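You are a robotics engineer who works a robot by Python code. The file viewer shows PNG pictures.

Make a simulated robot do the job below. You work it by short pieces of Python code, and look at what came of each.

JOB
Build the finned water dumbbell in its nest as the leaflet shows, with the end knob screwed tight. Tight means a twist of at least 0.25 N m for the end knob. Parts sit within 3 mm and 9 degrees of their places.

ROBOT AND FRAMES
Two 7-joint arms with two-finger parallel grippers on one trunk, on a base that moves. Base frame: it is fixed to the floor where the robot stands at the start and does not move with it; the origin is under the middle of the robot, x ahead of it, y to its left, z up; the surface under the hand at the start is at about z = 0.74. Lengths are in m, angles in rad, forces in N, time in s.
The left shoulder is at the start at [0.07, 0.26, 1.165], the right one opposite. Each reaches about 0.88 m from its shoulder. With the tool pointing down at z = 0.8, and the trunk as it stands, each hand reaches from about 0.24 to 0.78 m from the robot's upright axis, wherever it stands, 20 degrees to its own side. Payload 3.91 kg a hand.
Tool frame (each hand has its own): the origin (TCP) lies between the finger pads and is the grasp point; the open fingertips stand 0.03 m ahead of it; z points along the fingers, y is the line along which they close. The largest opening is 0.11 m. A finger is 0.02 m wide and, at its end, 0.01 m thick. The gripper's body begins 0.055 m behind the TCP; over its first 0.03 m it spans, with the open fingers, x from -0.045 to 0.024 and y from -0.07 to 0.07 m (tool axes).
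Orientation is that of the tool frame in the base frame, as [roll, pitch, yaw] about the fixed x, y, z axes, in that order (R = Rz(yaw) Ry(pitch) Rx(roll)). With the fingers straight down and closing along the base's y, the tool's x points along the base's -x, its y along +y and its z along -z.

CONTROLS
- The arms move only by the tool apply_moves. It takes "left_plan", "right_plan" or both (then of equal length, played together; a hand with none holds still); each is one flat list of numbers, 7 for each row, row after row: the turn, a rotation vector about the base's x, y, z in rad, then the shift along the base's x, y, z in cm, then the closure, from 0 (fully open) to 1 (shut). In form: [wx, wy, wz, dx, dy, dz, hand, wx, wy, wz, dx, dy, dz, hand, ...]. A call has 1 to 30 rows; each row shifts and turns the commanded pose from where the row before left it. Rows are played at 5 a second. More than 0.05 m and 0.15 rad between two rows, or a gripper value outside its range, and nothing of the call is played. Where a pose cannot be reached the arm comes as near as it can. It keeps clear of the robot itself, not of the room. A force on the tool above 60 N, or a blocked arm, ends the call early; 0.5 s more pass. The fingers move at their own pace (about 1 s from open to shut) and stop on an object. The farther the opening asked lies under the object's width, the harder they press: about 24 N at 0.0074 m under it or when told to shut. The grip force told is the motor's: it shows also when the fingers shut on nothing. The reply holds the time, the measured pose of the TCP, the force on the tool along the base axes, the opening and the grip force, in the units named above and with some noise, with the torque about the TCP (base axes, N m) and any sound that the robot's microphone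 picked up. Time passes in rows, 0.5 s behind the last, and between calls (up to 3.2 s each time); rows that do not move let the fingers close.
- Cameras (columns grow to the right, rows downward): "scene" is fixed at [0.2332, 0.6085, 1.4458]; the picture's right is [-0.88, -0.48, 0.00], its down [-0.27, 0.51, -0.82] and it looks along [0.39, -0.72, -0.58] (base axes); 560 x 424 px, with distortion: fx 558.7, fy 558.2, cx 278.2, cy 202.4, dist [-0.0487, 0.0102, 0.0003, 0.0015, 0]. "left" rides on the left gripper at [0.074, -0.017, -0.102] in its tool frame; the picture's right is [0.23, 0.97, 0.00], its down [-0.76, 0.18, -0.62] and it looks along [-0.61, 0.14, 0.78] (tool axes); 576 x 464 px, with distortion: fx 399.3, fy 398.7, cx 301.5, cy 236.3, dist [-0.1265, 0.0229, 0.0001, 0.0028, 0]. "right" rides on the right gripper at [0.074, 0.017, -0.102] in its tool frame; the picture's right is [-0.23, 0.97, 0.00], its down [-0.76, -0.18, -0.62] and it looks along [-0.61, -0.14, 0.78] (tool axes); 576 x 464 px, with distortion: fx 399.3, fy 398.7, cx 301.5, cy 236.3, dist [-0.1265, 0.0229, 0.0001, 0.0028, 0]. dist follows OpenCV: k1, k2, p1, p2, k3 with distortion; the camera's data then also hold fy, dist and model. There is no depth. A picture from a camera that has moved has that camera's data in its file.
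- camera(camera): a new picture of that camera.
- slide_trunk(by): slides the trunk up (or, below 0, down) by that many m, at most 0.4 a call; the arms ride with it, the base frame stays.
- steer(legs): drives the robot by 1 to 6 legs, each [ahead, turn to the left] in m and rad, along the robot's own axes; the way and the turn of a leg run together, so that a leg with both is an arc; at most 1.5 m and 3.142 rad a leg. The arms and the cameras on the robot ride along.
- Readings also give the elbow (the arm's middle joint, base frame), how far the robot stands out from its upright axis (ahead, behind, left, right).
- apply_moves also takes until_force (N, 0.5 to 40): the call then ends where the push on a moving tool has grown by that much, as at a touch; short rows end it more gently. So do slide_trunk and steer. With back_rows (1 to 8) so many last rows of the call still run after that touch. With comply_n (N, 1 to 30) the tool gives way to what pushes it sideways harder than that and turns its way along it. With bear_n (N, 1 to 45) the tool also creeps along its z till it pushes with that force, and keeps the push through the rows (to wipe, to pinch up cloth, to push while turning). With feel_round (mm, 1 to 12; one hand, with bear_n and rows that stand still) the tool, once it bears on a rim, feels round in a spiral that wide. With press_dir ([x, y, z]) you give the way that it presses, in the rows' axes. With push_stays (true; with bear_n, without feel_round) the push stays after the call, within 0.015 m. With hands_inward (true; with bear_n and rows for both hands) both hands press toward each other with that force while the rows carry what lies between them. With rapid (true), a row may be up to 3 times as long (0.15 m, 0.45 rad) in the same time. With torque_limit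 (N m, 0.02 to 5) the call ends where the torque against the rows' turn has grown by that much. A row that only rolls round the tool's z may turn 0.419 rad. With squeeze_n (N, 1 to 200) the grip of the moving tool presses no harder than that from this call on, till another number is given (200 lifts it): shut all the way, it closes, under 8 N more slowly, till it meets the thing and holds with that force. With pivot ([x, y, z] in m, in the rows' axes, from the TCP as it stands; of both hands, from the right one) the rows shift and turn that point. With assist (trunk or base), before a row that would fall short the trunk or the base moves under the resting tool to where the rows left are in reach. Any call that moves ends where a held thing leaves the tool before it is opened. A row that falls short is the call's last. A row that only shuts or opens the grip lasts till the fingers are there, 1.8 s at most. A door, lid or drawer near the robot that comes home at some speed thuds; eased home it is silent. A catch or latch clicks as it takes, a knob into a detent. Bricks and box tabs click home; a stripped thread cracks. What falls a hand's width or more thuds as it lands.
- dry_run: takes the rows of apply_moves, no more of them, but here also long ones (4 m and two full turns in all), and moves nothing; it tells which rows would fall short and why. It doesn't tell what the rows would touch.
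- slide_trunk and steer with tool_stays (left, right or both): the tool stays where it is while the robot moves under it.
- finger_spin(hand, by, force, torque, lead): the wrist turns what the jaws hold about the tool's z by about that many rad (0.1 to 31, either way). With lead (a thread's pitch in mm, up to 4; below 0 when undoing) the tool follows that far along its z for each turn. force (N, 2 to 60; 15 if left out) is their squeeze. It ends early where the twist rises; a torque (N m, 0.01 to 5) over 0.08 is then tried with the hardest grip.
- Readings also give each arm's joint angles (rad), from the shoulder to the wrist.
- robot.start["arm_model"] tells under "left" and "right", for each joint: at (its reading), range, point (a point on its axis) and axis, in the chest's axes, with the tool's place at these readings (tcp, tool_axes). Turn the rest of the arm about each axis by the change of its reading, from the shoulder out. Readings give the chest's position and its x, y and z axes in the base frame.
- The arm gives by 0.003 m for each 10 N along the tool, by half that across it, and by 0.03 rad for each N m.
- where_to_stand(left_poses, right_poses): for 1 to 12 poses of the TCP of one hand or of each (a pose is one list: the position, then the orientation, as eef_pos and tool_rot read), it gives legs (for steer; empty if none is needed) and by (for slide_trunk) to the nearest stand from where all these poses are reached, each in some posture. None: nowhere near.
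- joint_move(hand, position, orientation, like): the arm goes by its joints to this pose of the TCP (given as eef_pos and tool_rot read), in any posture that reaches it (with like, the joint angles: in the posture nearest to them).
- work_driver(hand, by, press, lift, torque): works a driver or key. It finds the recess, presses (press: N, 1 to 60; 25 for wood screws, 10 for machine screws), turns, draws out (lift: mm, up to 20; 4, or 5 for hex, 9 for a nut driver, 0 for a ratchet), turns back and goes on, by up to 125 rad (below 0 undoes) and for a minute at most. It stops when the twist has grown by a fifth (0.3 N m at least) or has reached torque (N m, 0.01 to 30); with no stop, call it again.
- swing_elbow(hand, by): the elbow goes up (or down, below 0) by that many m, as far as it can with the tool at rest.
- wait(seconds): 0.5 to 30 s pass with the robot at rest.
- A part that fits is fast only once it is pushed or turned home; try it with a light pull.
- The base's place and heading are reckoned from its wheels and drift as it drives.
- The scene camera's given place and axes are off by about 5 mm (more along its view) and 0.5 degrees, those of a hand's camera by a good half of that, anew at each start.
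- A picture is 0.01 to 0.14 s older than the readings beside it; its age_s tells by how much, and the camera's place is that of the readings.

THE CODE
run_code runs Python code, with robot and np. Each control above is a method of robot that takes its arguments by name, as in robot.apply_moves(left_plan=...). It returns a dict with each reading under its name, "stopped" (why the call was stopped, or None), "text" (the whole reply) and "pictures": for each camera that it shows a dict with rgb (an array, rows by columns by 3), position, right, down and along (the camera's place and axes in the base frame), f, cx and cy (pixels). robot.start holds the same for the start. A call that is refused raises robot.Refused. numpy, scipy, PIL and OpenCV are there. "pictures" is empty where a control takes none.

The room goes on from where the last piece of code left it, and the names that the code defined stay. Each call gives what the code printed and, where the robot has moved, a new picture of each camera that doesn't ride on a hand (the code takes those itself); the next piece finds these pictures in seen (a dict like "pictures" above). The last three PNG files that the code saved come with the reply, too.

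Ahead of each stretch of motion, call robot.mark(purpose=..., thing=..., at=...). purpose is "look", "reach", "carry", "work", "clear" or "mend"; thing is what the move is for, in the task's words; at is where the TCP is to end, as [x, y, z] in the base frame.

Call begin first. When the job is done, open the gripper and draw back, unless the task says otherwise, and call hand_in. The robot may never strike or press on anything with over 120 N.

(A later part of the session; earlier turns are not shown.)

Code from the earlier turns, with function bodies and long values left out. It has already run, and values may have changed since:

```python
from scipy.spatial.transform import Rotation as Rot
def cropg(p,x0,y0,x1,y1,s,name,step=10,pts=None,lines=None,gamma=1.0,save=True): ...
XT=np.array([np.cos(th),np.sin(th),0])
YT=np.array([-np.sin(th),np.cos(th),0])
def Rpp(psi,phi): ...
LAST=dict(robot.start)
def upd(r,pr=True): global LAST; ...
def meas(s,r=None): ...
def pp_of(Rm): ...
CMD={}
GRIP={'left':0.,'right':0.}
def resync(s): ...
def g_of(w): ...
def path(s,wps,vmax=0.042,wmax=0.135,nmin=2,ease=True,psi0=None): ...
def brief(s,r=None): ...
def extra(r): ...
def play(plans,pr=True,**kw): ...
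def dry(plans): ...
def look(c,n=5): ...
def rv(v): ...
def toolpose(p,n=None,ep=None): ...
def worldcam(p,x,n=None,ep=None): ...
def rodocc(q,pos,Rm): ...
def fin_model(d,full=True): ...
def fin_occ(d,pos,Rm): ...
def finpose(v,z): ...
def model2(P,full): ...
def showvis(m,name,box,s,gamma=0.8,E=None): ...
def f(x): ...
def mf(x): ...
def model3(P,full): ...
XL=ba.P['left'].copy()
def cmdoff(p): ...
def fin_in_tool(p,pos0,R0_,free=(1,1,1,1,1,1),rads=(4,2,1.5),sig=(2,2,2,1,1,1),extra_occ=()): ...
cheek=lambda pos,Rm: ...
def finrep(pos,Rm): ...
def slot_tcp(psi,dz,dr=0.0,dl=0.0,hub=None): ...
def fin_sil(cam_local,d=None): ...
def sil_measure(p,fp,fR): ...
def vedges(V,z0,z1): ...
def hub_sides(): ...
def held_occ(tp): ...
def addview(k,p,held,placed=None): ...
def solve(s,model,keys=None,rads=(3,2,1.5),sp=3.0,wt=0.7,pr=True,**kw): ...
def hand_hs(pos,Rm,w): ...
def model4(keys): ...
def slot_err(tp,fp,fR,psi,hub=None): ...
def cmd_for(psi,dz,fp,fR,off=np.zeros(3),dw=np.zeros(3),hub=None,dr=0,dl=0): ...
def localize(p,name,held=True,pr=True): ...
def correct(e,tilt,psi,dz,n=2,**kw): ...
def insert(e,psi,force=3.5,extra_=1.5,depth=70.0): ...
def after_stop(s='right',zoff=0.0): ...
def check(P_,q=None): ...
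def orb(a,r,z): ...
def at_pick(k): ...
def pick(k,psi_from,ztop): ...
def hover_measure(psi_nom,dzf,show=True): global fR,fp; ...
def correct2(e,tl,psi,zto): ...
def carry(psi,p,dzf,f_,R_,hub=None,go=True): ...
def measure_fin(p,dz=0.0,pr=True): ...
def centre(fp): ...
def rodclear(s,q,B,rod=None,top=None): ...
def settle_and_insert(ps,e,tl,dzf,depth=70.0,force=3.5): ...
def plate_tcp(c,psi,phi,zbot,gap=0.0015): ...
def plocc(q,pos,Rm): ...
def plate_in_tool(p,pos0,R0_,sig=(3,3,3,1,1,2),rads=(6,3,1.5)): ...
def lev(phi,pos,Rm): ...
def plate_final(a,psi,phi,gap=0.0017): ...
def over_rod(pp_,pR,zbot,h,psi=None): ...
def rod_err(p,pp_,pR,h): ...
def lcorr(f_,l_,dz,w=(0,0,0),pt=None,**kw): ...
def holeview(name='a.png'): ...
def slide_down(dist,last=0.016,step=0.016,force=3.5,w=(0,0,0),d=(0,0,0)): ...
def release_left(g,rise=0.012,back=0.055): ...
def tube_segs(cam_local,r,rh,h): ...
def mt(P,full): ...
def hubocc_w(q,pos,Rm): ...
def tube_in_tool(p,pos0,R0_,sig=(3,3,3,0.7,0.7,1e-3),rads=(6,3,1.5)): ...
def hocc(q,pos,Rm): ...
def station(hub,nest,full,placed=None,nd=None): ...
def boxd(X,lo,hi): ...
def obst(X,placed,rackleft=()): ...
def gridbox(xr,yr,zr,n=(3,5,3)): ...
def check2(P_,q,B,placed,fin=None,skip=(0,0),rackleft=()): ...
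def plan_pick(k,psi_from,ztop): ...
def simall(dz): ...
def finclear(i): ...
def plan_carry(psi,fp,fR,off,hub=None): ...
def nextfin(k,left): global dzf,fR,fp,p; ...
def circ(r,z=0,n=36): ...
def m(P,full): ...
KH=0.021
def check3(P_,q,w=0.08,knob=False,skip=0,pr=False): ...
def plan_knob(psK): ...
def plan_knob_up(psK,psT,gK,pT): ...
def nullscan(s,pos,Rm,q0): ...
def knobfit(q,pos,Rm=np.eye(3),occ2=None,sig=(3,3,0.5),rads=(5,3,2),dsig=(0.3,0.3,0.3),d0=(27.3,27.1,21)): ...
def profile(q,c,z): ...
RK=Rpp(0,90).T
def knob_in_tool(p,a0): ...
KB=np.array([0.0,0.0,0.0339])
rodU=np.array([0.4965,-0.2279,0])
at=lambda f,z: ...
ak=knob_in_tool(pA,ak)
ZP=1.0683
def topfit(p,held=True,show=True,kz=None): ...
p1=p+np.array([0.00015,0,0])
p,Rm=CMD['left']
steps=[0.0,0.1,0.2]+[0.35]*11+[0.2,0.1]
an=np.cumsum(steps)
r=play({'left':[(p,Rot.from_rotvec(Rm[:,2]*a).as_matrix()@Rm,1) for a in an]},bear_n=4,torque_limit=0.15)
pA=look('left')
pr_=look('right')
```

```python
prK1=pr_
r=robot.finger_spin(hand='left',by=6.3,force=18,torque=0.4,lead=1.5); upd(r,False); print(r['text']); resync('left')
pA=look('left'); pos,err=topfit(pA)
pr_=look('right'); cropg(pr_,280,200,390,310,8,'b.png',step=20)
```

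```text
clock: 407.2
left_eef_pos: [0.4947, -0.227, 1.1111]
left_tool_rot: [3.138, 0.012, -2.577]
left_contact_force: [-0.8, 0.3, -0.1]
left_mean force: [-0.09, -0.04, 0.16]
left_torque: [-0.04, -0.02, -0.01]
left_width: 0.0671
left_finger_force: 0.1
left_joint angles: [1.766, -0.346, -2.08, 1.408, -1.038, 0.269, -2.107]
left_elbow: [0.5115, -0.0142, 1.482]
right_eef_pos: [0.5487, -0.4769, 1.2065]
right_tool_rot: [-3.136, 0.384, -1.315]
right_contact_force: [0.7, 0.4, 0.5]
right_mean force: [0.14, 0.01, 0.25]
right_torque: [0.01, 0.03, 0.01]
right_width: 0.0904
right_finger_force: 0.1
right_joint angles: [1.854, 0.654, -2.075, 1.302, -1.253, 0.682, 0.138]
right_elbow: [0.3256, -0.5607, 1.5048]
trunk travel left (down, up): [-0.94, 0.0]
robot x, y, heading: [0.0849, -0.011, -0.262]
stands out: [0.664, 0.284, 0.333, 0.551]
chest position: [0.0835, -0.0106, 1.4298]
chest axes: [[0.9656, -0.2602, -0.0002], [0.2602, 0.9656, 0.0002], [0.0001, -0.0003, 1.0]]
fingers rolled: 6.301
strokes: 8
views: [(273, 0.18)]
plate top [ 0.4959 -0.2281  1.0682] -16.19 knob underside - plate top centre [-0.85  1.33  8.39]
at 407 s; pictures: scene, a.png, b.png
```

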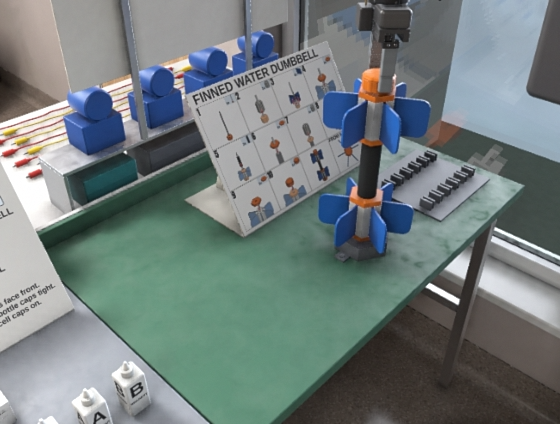

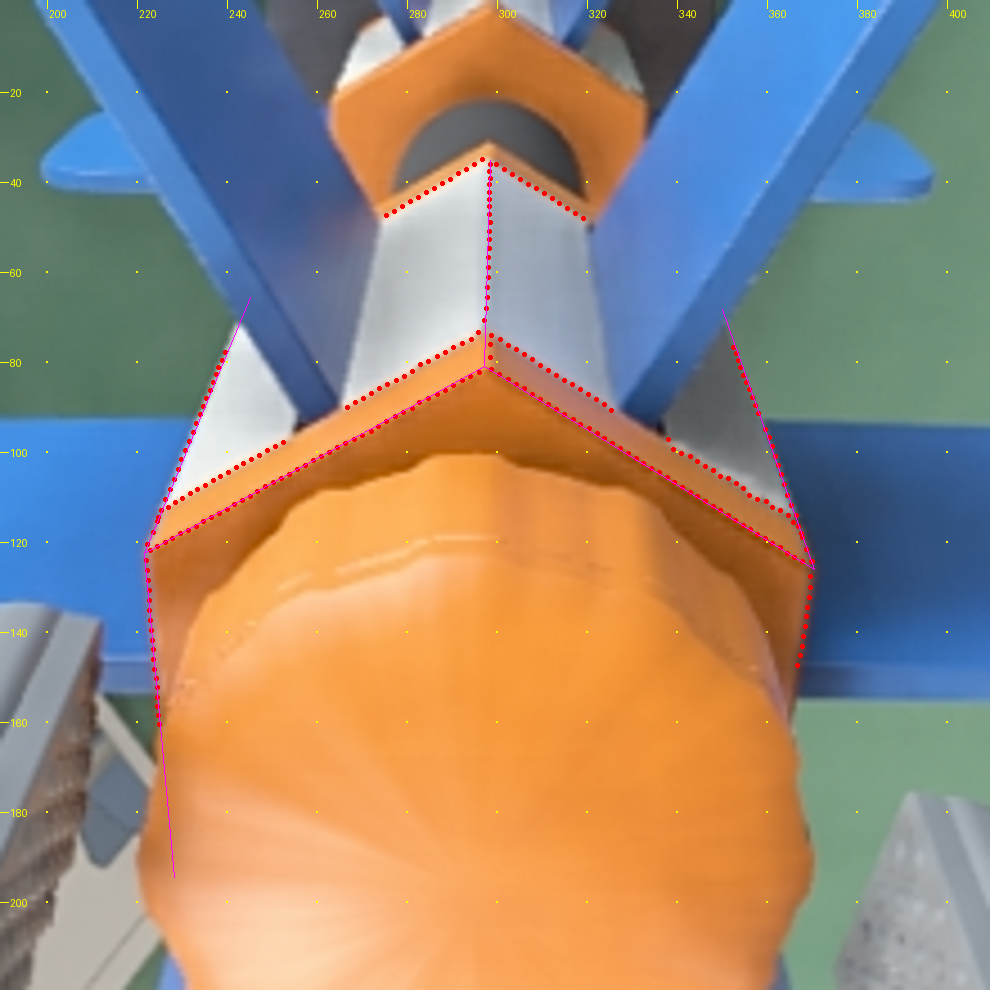

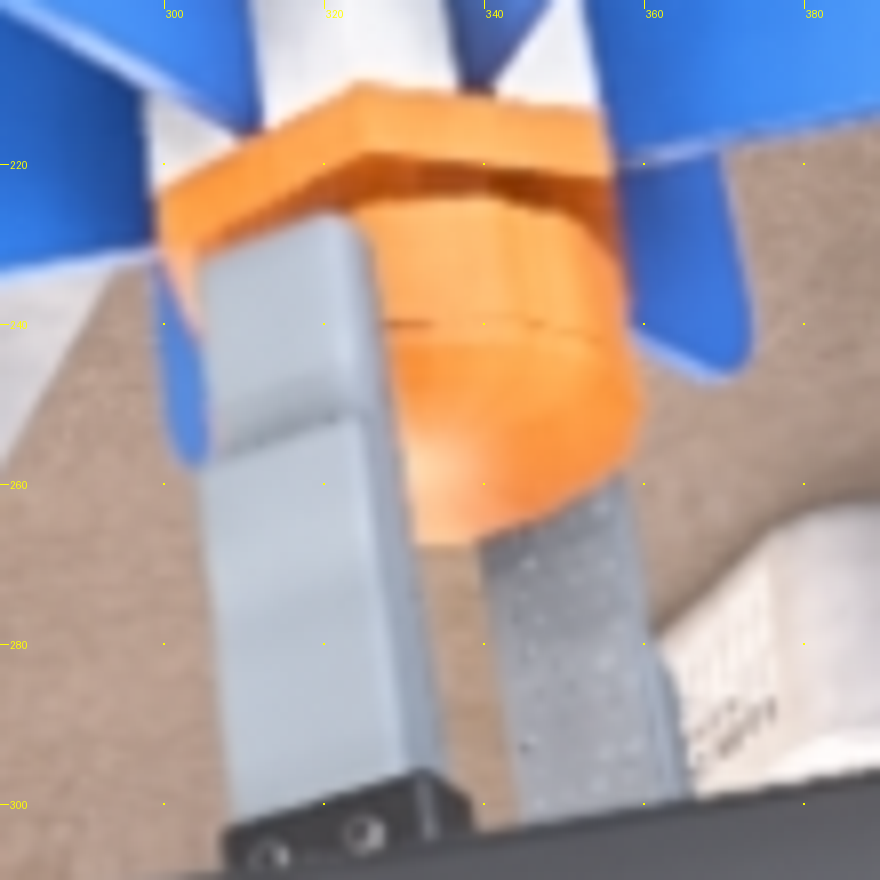

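```python
def knobgap(p):
    pos,err=topfit(p,held=False,show=False,kz=0.0)
    q=worldcam(p,XL); t,Rt=toolpose(p)
    k,_=knobfit(q,pos+[0,0,KH+GAP[0]/1000],occ2=hand_hs(t,Rt,p['w']),sig=(0.15,0.15,2),dsig=(0.03,0.03,0.05),d0=(27.15,27.1,21),rads=(3,2))
    GAP[0]=(k[2]-KH-pos[2])*1000; print('gap knob-plate %.2f'%GAP[0]); return pos,err
GAP=[3.3]
pos,err=knobgap(pA)
showvis(knobfit.b.M[0],'a.png',(190,60,410,280),4.5,E=knobfit.b.Es[0])
def rollrows(p,Rm,steps,g):
    return [(p,Rot.from_rotvec(Rm[:,2]*a).as_matrix()@Rm,g) for a in np.cumsum(steps)]
p,Rm=CMD['left']; print(p,pp_of(Rm),GRIP, LAST['left_tool_rot'], Rm[:,2])
```

```text
views: [(270, 0.19)]
plate top [ 0.4959 -0.2281  1.0682] -16.19 knob underside - plate top centre [-0.87  1.32  8.45]
views: [(303, 0.84)]
gap knob-plate 3.49
[ 0.4947 -0.227   1.1111] (np.float64(-147.64875372721468), np.float64(90.68755822705194)) {'left': 1, 'right': 0.18181818181818185} [3.138, 0.012, -2.577] [ 0.0082  0.0095 -0.9999]
at 407 s; pictures: a.png
```

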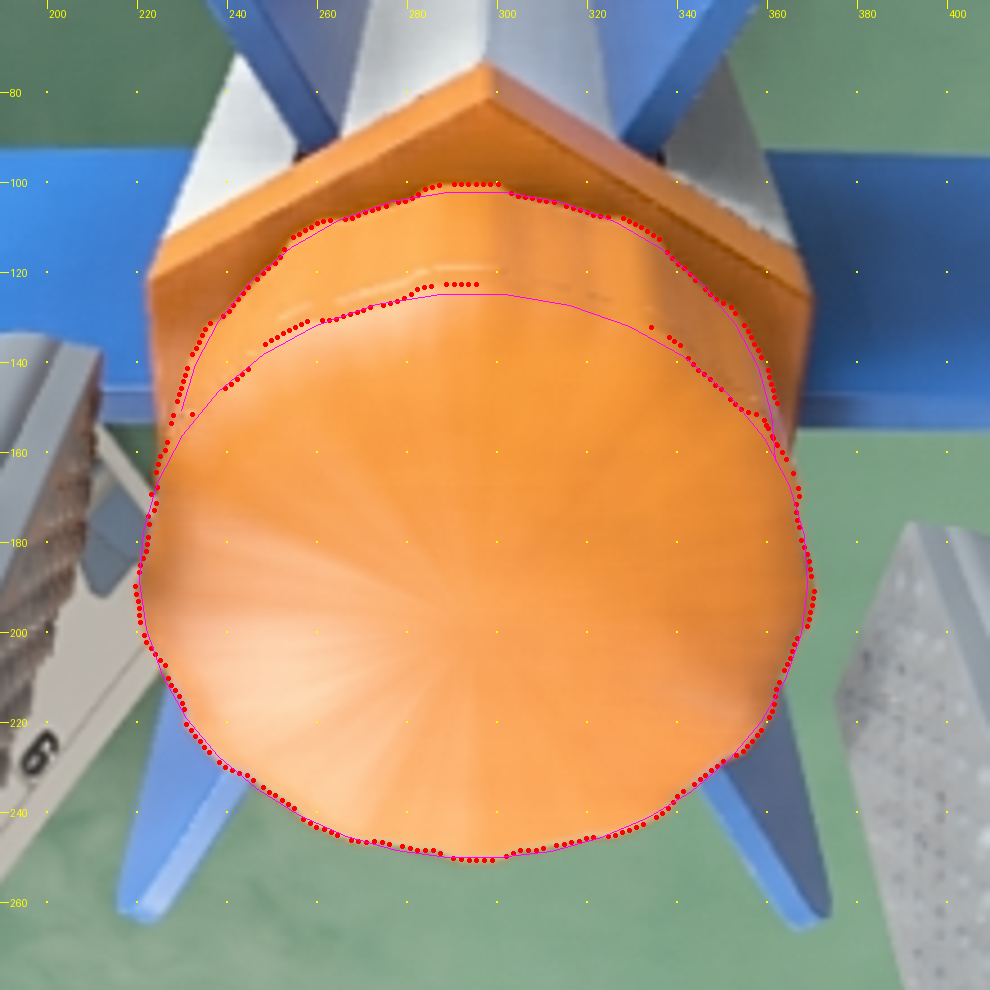

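```python
GS=g_of(0.067); GRIP['left']=GS
p,Rm=CMD['left']; a0=pp_of(Rm)[0]
p1=p+np.array([0.0006,-0.0009,-0.0042]); R1=Rpp(a0+6,90)
rows=[(p1,R1,GS)]+rollrows(p1,R1,-np.radians([15]+[23.3]*10+[16]),GS)
print(np.degrees(sum(np.radians([15]+[23.3]*10+[16])))+6)
r=play({'left':rows})
pA=look('left'); pos,err=knobgap(pA); print(np.degrees(Rot.from_matrix(toolpose(pA)[1]@Rpp(pp_of(toolpose(pA)[1])[0],90).T).as_rotvec()))
showvis(knobfit.b.M[0],'a.png',(170,60,430,300),3.8,E=knobfit.b.Es[0])
```

```text
270.00000000000006
[left] t=410.3 pos [ 0.4959 -0.2283  1.108 ] psi/phi 122.73 89.83 meas-cmd [ 0.6 -0.4  1.1] [ 0.22 -0.03  0.38] fk-cmd [-0.5  0.4 -0. ]
    F [-0.2, -0.2, -0.6] mean None T [0.0, 0.01, 0.01] w 0.0671 0.0 q [1.616, -0.297, -1.876, 1.339, -1.271, 0.115, 2.478] elb_t [0.507 0.13  1.439] chz 1.4321 | stopped: None
   >> left joints allow a turn about the tool's z of: [5.76, -0.524]
views: [(349, 0.28)]
plate top [ 0.4964 -0.2276  1.0693] -15.89 knob underside - plate top centre [-0.72 -0.25  4.28]
views: [(319, 0.85)]
gap knob-plate 3.78
[0.1366 0.0042 0.0001]
at 410 s; pictures: scene, a.png
```

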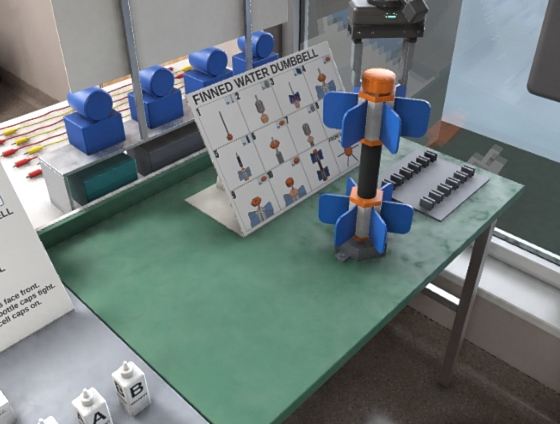

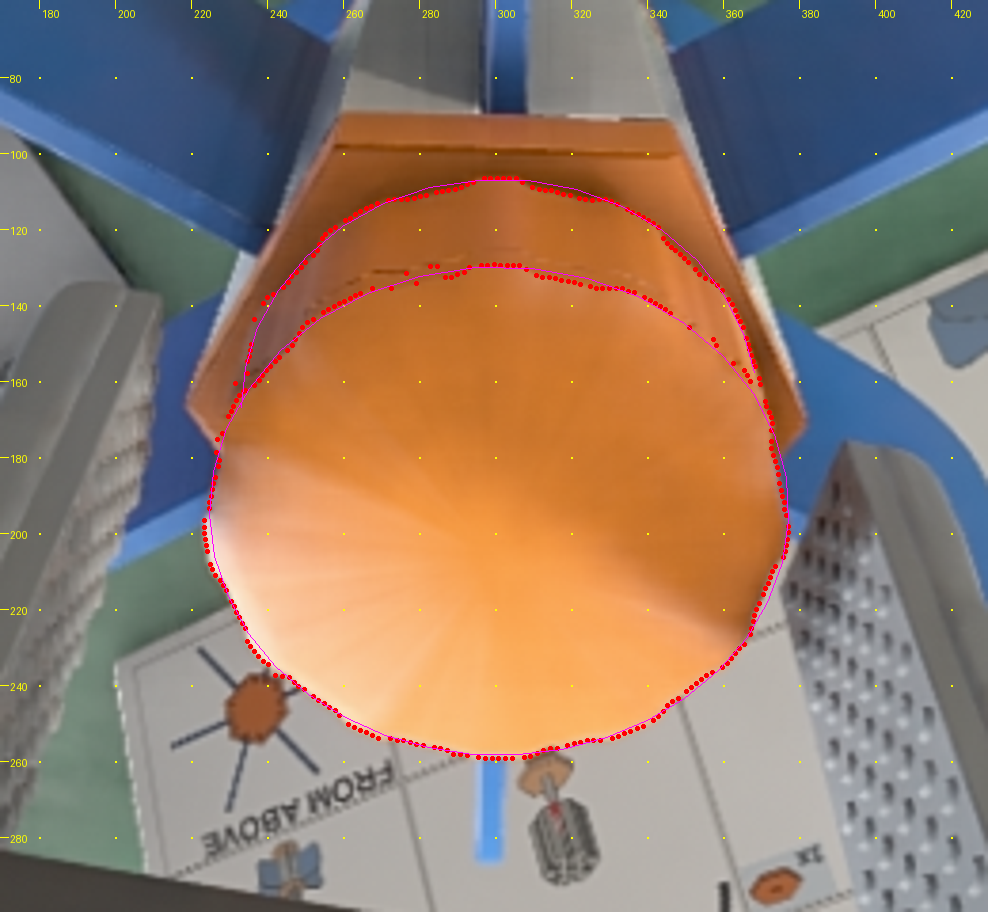

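```python
def stroke(deg_steps,tl=0.15,sq=12):
    p,Rm=CMD['left']
    play({'left':[(p,Rm,1)]},pr=False,squeeze_n=sq)
    rows=rollrows(p,Rm,np.radians(deg_steps),1)
    r=play({'left':rows},bear_n=3,torque_limit=tl)
    if not r['stopped']: CMD['left']=(np.r_[p[:2],CMD['left'][0][2]],rows[-1][1])
    return r
r=stroke([8,16]+[21]*12+[16,8])
pA=look('left'); pos,err=knobgap(pA)
pr_=look('right'); cropg(pr_,280,190,390,300,8,'b.png',step=20)
```

```text
[left] t=415.0 pos [ 0.4952 -0.229   1.1054] psi/phi -177.50 90.06 meas-cmd [-0.1 -1.1 -1.5] [ 0.09 -0.05  0.15] fk-cmd [-0.2  0.4 -2.1]
    F [0.8, 0.0, 2.5] mean None T [0.05, 0.05, 0.03] w 0.0535 11.5 q [1.897, -0.431, -2.323, 1.457, -0.707, 0.382, -2.461] elb_t [0.478 0.092 1.52 ] chz 1.4321 | stopped: None
   >> left joints allow a turn about the tool's z of: [0.524, -5.76]
views: [(296, 0.23)]
plate top [ 0.4965 -0.2281  1.0686] -16.55 knob underside - plate top centre [-0.93  0.04  2.76]
views: [(276, 0.6)]
gap knob-plate 2.48
at 415 s; pictures: scene, b.png
```

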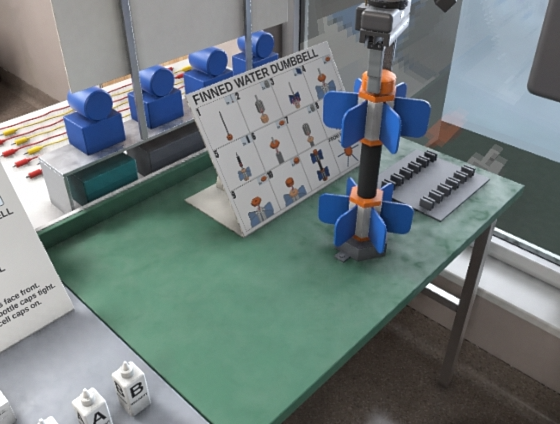

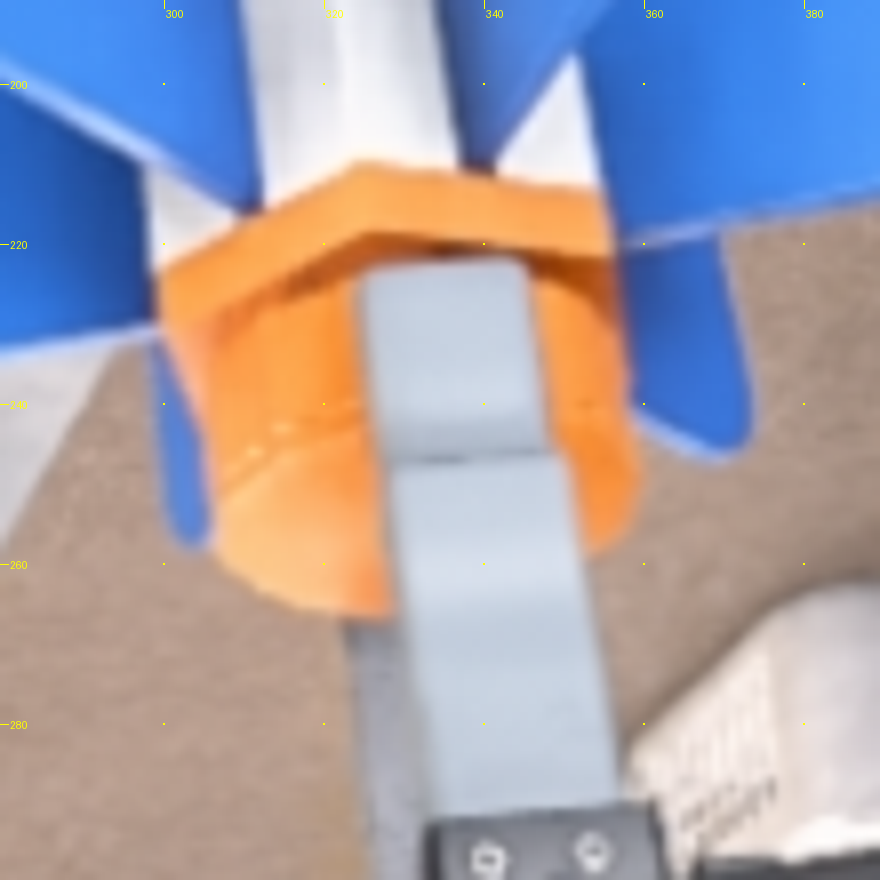

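```python
def rewind(deg,shift=(0,0,0)):
    p,Rm=CMD['left']; play({'left':[(p,Rm,GS)]},pr=False)
    p1=p+np.array(shift); R1=rv([0,0,6])@Rm; n=int(np.ceil((deg-6-15-14)/23.5))
    return play({'left':[(p1,R1,GS)]+rollrows(p1,R1,-np.radians([15]+[(deg-35)/n]*n+[14]),GS)})
r=rewind(300,(0.0005,0,0))
pA=look('left'); pos,err=knobgap(pA)
if np.hypot(*err[:2])<1.6 and -1.5<err[2]-GAP[0]<4:
    r=stroke([8,16]+[21]*12+[16,8])
    pA=look('left'); pos,err=knobgap(pA)
pr_=look('right'); cropg(pr_,280,190,390,300,8,'b.png',step=20)
```

```text
[left] t=419.3 pos [ 0.4956 -0.2289  1.1041] psi/phi 122.73 89.94 meas-cmd [-0.2 -1.  -1.3] [ 0.22 -0.24  0.38] fk-cmd [-0.4  1.   0.2]
    F [-0.1, 0.1, -0.9] mean None T [0.0, -0.03, -0.03] w 0.0674 0.0 q [1.632, -0.3, -1.894, 1.346, -1.255, 0.129, 2.489] elb_t [0.507 0.132 1.439] chz 1.4292 | stopped: None
   >> left joints allow a turn about the tool's z of: [5.76, -0.524]
views: [(353, 0.28)]
plate top [ 0.4959 -0.228   1.0687] -16.28 knob underside - plate top centre [-0.07 -0.18  2.12]
views: [(309, 0.97)]
gap knob-plate 1.91
[left] t=424.1 pos [ 0.4972 -0.2282  1.1027] psi/phi -177.67 90.06 meas-cmd [ 1.4 -0.3 -2.7] [ 0.21 -0.05 -0.03] fk-cmd [-0.3  0.8 -0.8]
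    F [-0.3, 0.4, 4.1] mean None T [-0.02, 0.03, 0.02] w 0.0532 10.9 q [1.901, -0.429, -2.321, 1.454, -0.709, 0.393, -2.468] elb_t [0.475 0.095 1.517] chz 1.4293 | stopped: None
   >> left joints allow a turn about the tool's z of: [0.524, -5.76]
views: [(308, 0.25)]
plate top [ 0.4965 -0.2279  1.0687] -16.72 knob underside - plate top centre [-0.05  0.09  0.98]
views: [(271, 0.55)]
gap knob-plate 1.33
at 424 s; pictures: scene, b.png
```

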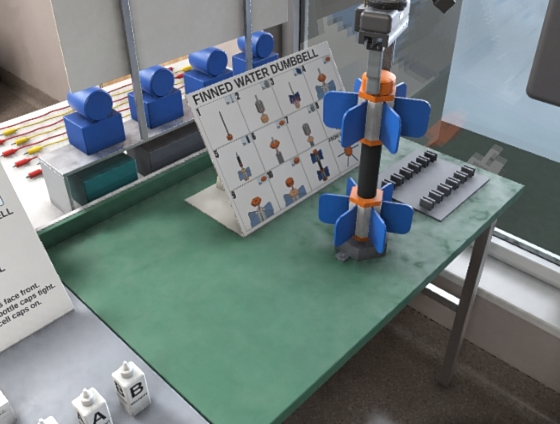

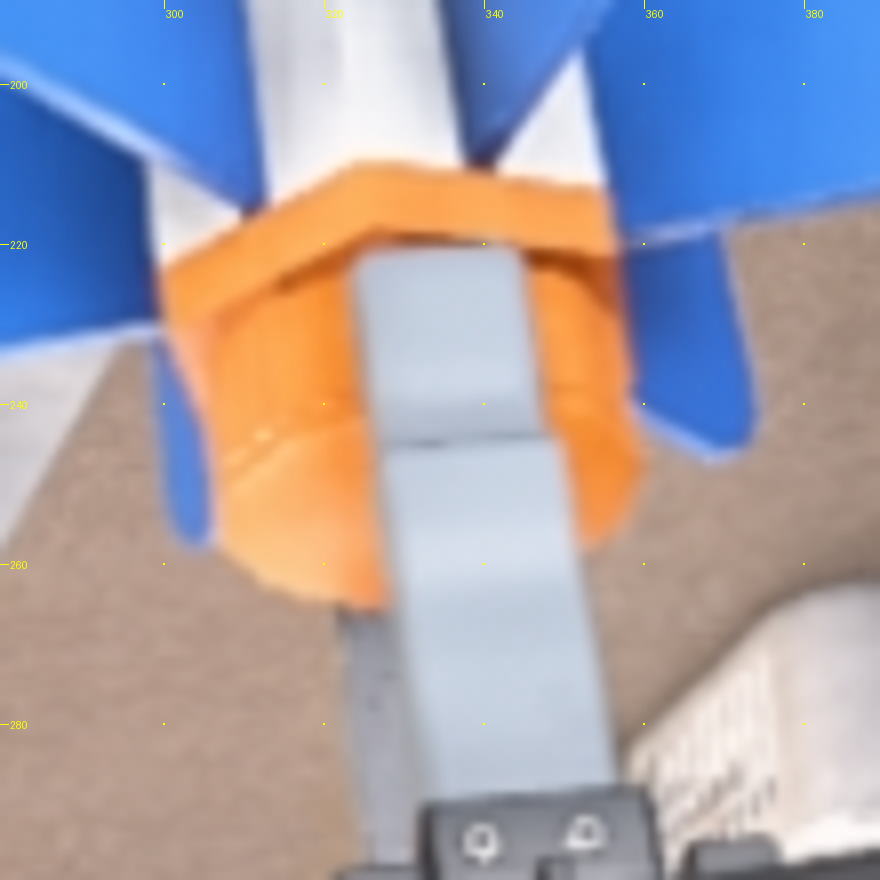

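```python
r=rewind(300,(0,0,0.0008))
pA=look('left'); pos,err=knobgap(pA)
if np.hypot(*err[:2])<1.6 and -1.5<err[2]-GAP[0]<4:
    r=stroke([8,16]+[20]*5+[14]*2+[10]*14+[8],tl=0.12)
    print(r['text'])
    pA=look('left'); pos,err=knobgap(pA)
pr_=look('right'); cropg(pr_,280,190,390,300,8,'b.png',step=20)
```

```text
[left] t=428.2 pos [ 0.4959 -0.2282  1.1033] psi/phi 122.67 89.94 meas-cmd [ 0.1 -0.3 -0.2] [ 0.1  -0.05  0.32] fk-cmd [0.3 1.2 0. ]
    F [-0.6, -0.5, 0.4] mean None T [0.01, 0.02, -0.01] w 0.0676 0.1 q [1.623, -0.298, -1.887, 1.339, -1.262, 0.126, 2.482] elb_t [0.508 0.136 1.437] chz 1.4286 | stopped: None
   >> left joints allow a turn about the tool's z of: [5.76, -0.524]
views: [(355, 0.28)]
plate top [ 0.4957 -0.2274  1.0692] -16.53 knob underside - plate top centre [ 0.38 -0.04  0.53]
views: [(299, 0.82)]
gap knob-plate 1.12
[left] t=433.7 pos [ 0.4965 -0.2284  1.1019] psi/phi -120.66 90.00 meas-cmd [ 0.7 -0.5 -1.6] [ 0.08  0.05 56.98] fk-cmd [ 1.   0.6 -1.2]
    F [0.8, 0.1, 1.2] mean None T [-0.02, 0.01, -0.17] w 0.0535 10.6 q [1.885, -0.419, -2.299, 1.452, -0.74, 0.374, -1.489] elb_t [0.48  0.096 1.514] chz 1.4286 | stopped: stopped in row 20 (left hand): the torque grew by the amount asked; the commanded pose is now the measured one
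   >> left joints allow a turn about the tool's z of: [1.396, -4.712]
   >> stopped in row 20 (left hand): the torque grew by the amount asked; the commanded pose is now the measured one
clock: 433.7
left_eef_pos: [0.4965, -0.2284, 1.1019]
left_tool_rot: [3.14, 0.0, -2.106]
left_contact_force: [0.8, 0.1, 1.2]
left_torque: [-0.02, 0.01, -0.17]
left_width: 0.0535
left_finger_force: 10.6
left_joint angles: [1.885, -0.419, -2.299, 1.452, -0.74, 0.374, -1.489]
left_elbow: [0.4883, -0.0317, 1.5141]
right_eef_pos: [0.5493, -0.4765, 1.2066]
right_tool_rot: [-3.139, 0.383, -1.315]
right_contact_force: [-0.1, 0.7, 0.1]
right_torque: [0.0, 0.02, -0.02]
right_width: 0.0904
right_finger_force: 0.1
right_joint angles: [1.857, 0.653, -2.075, 1.3, -1.257, 0.686, 0.138]
right_elbow: [0.3261, -0.5621, 1.5047]
left joints allow a turn about the tool's z of: [1.396, -4.712]
trunk travel left (down, up): [-0.938, 0.002]
robot x, y, heading: [0.0849, -0.011, -0.262]
stands out: [0.665, 0.284, 0.335, 0.549]
chest position: [0.0844, -0.0099, 1.4286]
chest axes: [[0.9656, -0.2601, -0.0006], [0.2601, 0.9656, -0.0002], [0.0006, 0.0, 1.0]]
stopped in row 20 (left hand): the torque grew by the amount asked; the commanded pose is now the measured one
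views: [(305, 0.26)]
plate top [ 0.4969 -0.2281  1.0687] -13.41 knob underside - plate top centre [-0.13  0.24 -0.4 ]
views: [(265, 0.71)]
gap knob-plate 0.50
at 434 s; pictures: scene, b.png
```

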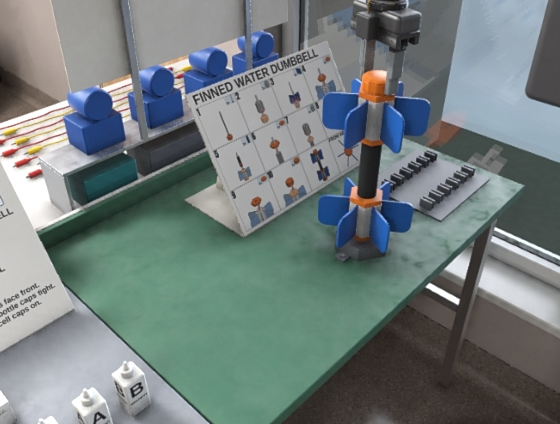

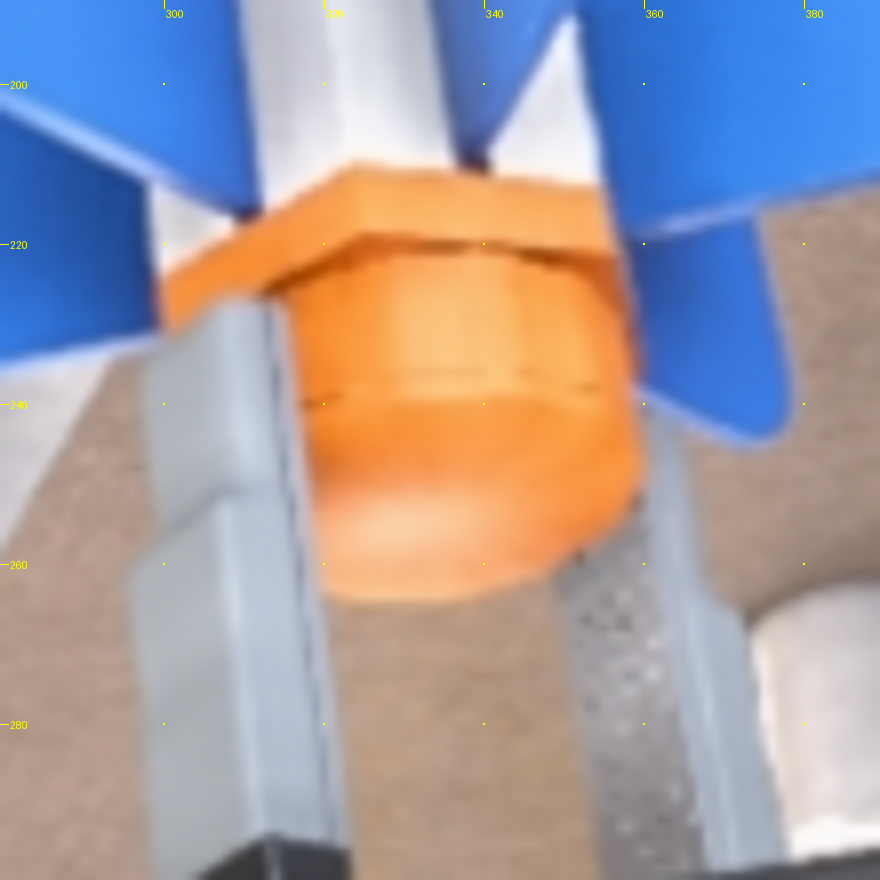

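```python
def twist(n=8):
    T=[];F=[]
    for i in range(n):
        r=robot.camera(camera='left')
        if 'left_torque' not in r: print(r.keys()); return None
        T.append(r['left_torque']); F.append(r['left_contact_force'])
    print('twist',np.round(np.mean(T,0),3),'+-',np.round(np.std(T,0)[2],3),'F',np.round(np.mean(F,0),2)); return np.mean(T,0)[2]
twist()
p,Rm=CMD['left']
r=play({'left':rollrows(p,Rm,np.radians([0.8,1.2,1.2,1.0,0.6]),1)},squeeze_n=200)
tz=twist()
```

```text
dict_keys(['stopped', 'text', 'taken', 'pictures'])
[left] t=435.0 pos [ 0.4967 -0.2286  1.1019] psi/phi -124.85 90.00 meas-cmd [ 0.2 -0.2  0. ] [ 0.01 -0.    0.62] fk-cmd [-1.6  0.2 -0.1]
    F [0.7, -0.1, 0.2] mean None T [0.0, 0.0, 0.24] w 0.053 23.0 q [1.827, -0.384, -2.211, 1.428, -0.866, 0.333, -1.632] elb_t [0.489 0.107 1.497] chz 1.4289 | stopped: None
   >> left joints allow a turn about the tool's z of: [1.396, -4.887]
dict_keys(['stopped', 'text', 'taken', 'pictures'])
at 435 s; pictures: scene
```

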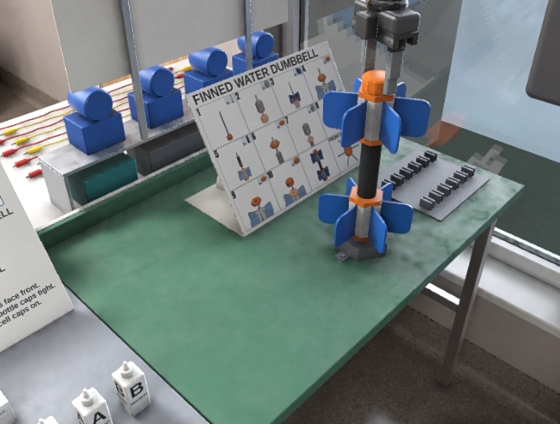

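```python
hist=[]
for i in range(8):
    p,Rm=CMD['left']; step=1.2 if i==0 else float(np.clip(stepn,0.5,5))
    r=play({'left':rollrows(p,Rm,np.radians([step/3]*3),1)},pr=False)
    tz=r['left_torque'][2]; ps_m=pp_of(meas('left')[1])[0]; hist.append((step,tz,ps_m)); print(round(step,2),r['left_torque'],round(ps_m,2),r['left_contact_force'],r['stopped'],[l for l in r['text'].split('\n') if 'sound' in l or 'hear' in l])
    if tz>=0.40 or r['stopped']: break
    prev=0.24 if i==0 else hist[-2][1]; k=max((tz-prev)/step,0.012); stepn=min((0.43-tz)/k,step*2.5)
brief('left'); extra(r)
pA=look('left'); pos,err=knobgap(pA)
```

```text
1.2 [0.08, -0.02, 0.2] -126.16 [-1.3, 0.5, -0.3] None []
3.0 [-0.06, -0.03, 0.3] -128.74 [-0.8, 1.2, 1.1] None []
3.9 [-0.05, -0.01, 0.33] -132.75 [0.7, -0.6, 0.2] None []
5.0 [0.01, -0.01, 0.39] -137.62 [0.2, 0.2, -0.6] None []
3.33 [-0.03, 0.01, 0.44] -140.89 [-0.9, 1.4, 0.5] None []
[left] t=439.5 pos [ 0.4966 -0.2287  1.1019] psi/phi -140.89 90.11 meas-cmd [ 0.1 -0.3  0. ] [-0.   -0.19  1.01] fk-cmd [ 0.1  0.5 -0.4]
    F [-0.9, 1.4, 0.5] mean None T [-0.03, 0.01, 0.44] w 0.053 23.2 q [1.742, -0.339, -2.072, 1.391, -1.047, 0.255, -2.009] elb_t [0.497 0.12  1.475] chz 1.4268 | stopped: None
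   >> left joints allow a turn about the tool's z of: [1.047, -5.236]
views: [(289, 0.22)]
plate top [ 0.497  -0.2288  1.0687] -17.24 knob underside - plate top centre [-0.01  0.31 -0.75]
views: [(260, 0.85)]
gap knob-plate -0.18
at 439 s; pictures: scene
```

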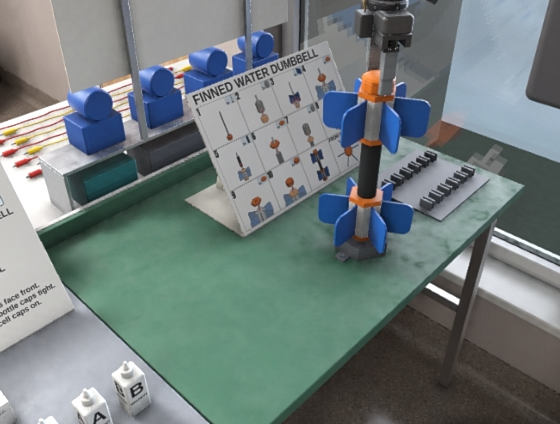

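```python
p0,Rm=CMD['left']; a0=pp_of(Rm)[0]; GE=g_of(0.078)
end=p0+[0,0,0.07]+0.17*YT-0.02*XT
sv=GRIP['left']; GRIP['left']=GE
P_=path('left',[(p0+[0,0,0.035],a0,90,GE),(p0+[0,0,0.062]+0.035*YT,a0+3,90,GE),(end,a0+20,85,GE)],vmax=0.034); GRIP['left']=sv
check3(P_,np.array(LAST['left_joint angles']),w=0.078); dry({'left':P_})
robot.mark(purpose='clear',thing='end knob',at=[float(v) for v in end])
r=play({'left':[(p0,Rm,GE)]})
pA=look('left'); pos,err=knobgap(pA)
r=play({'left':P_})
pr_=look('right'); cropg(pr_,200,0,460,300,3.5,'a.png',step=0)
ps_=look('scene'); cropg(ps_,290,50,460,280,4.5,'b.png',step=0)
cropg(pA,130,0,460,330,3,'c.png',step=0)
```

```text
8 rows ok True clear arm/body/fingers/knob [0.099 0.089 0.031 9.   ] margin 0.07 dq 0.12 [ 1.86  0.21 -1.94  2.01 -1.08  0.14 -1.65]
8 rows: every row is in reach
[left] t=440.1 pos [ 0.4962 -0.2288  1.1016] psi/phi -141.52 90.06 meas-cmd [-0.3 -0.4 -0.3] [ 0.11 -0.03  0.38] fk-cmd [-0.2 -0.1 -0.1]
    F [0.0, 0.0, 0.1] mean [-0.46, 0.42, 0.12] T [-0.03, 0.02, -0.01] w 0.078 0.0 q [1.744, -0.339, -2.072, 1.395, -1.045, 0.253, -2.019] elb_t [0.497 0.12  1.475] chz 1.4268 | stopped: None
   >> left joints allow a turn about the tool's z of: [1.047, -5.236]
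views: [(303, 0.21)]
plate top [ 0.4965 -0.2285  1.0684] -17.06 knob underside - plate top centre [-0.29 -0.04 -1.11]
views: [(308, 0.89)]
gap knob-plate -0.20
[left] t=442.2 pos [ 0.5192 -0.0587  1.1722] psi/phi -121.51 84.84 meas-cmd [-2.   0.3  0.3] [-0.21 -0.04  0.39] fk-cmd [-1.5  1.5  0.9]
    F [-0.2, 0.1, 0.2] mean None T [-0.02, 0.02, 0.02] w 0.078 0.1 q [1.854, 0.216, -1.932, 2.021, -1.094, 0.127, -1.639] elb_t [0.517 0.324 1.519] chz 1.4271 | stopped: None
   >> left joints allow a turn about the tool's z of: [1.396, -4.712]
at 442 s; pictures: scene, a.png, b.png, c.png
```

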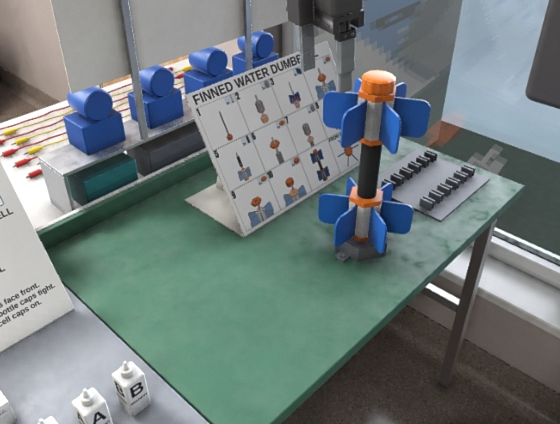

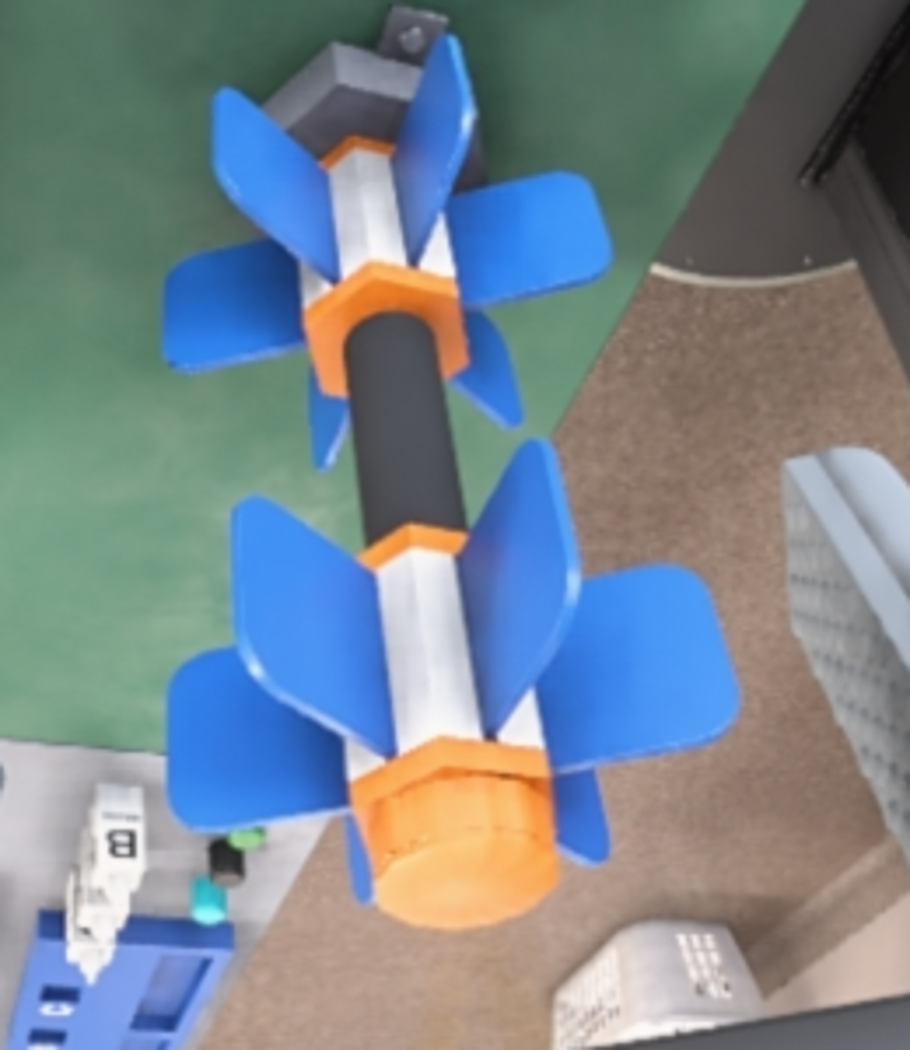

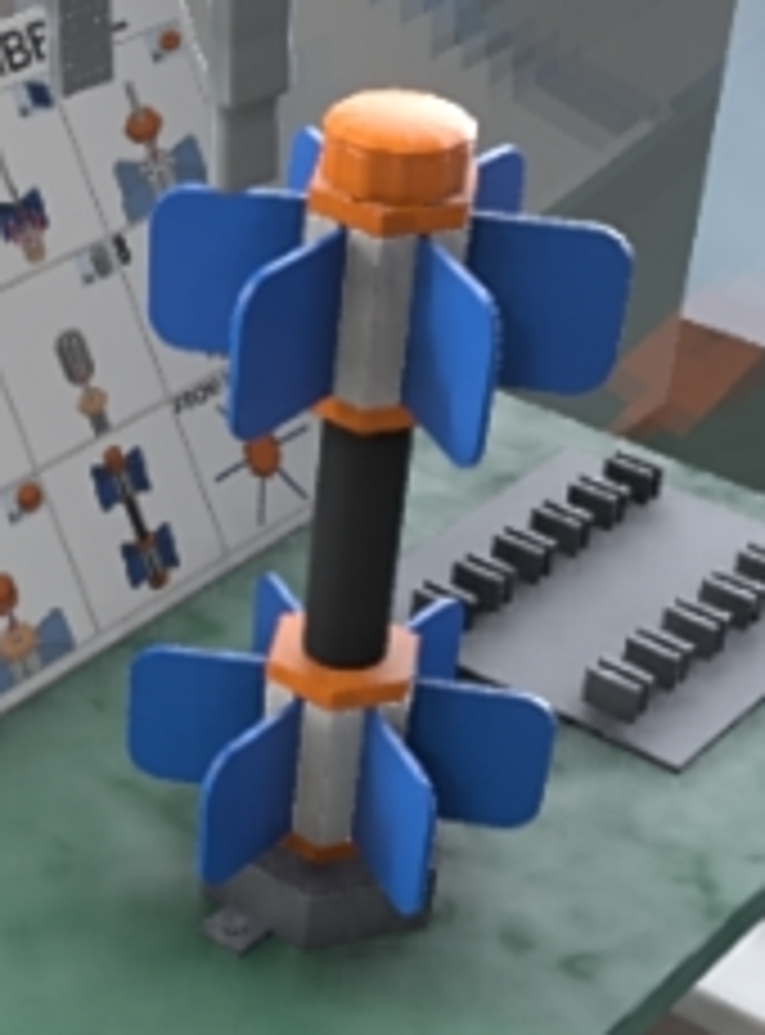

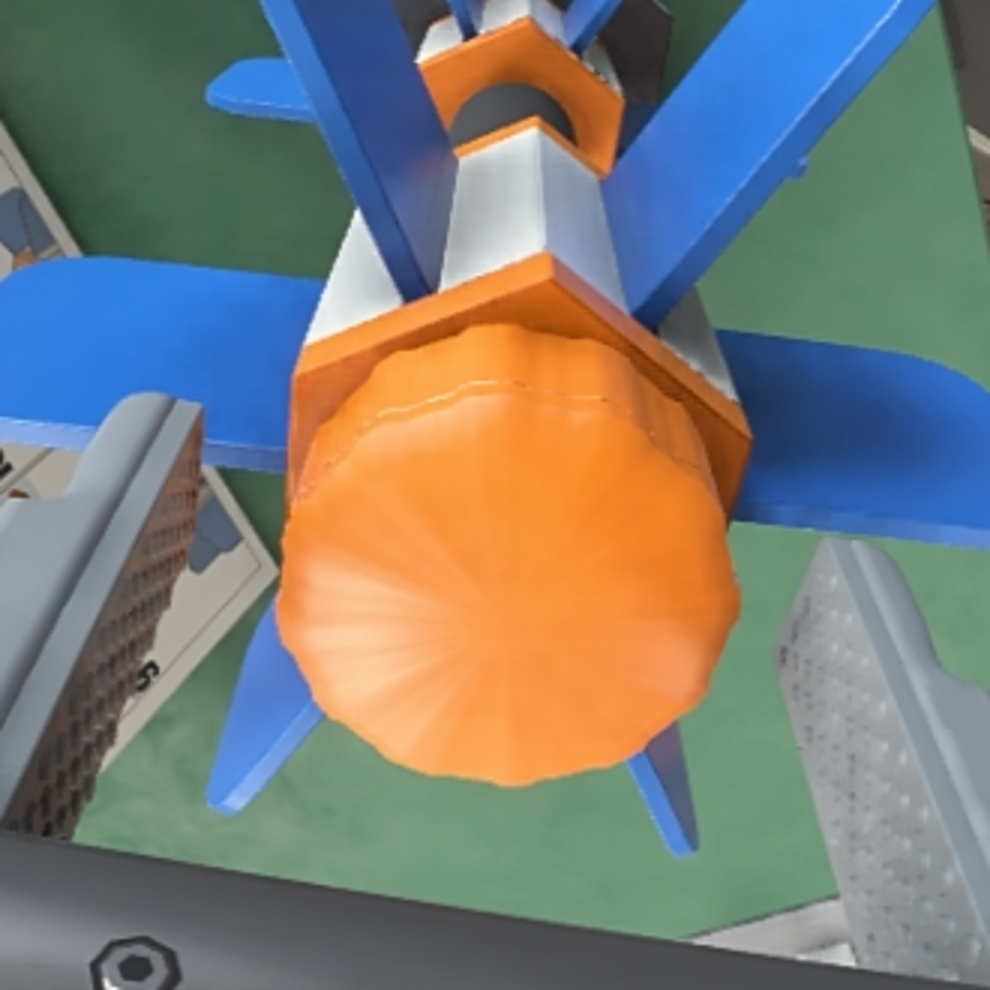

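Request:
hand_in()

```text
Handed in.
```

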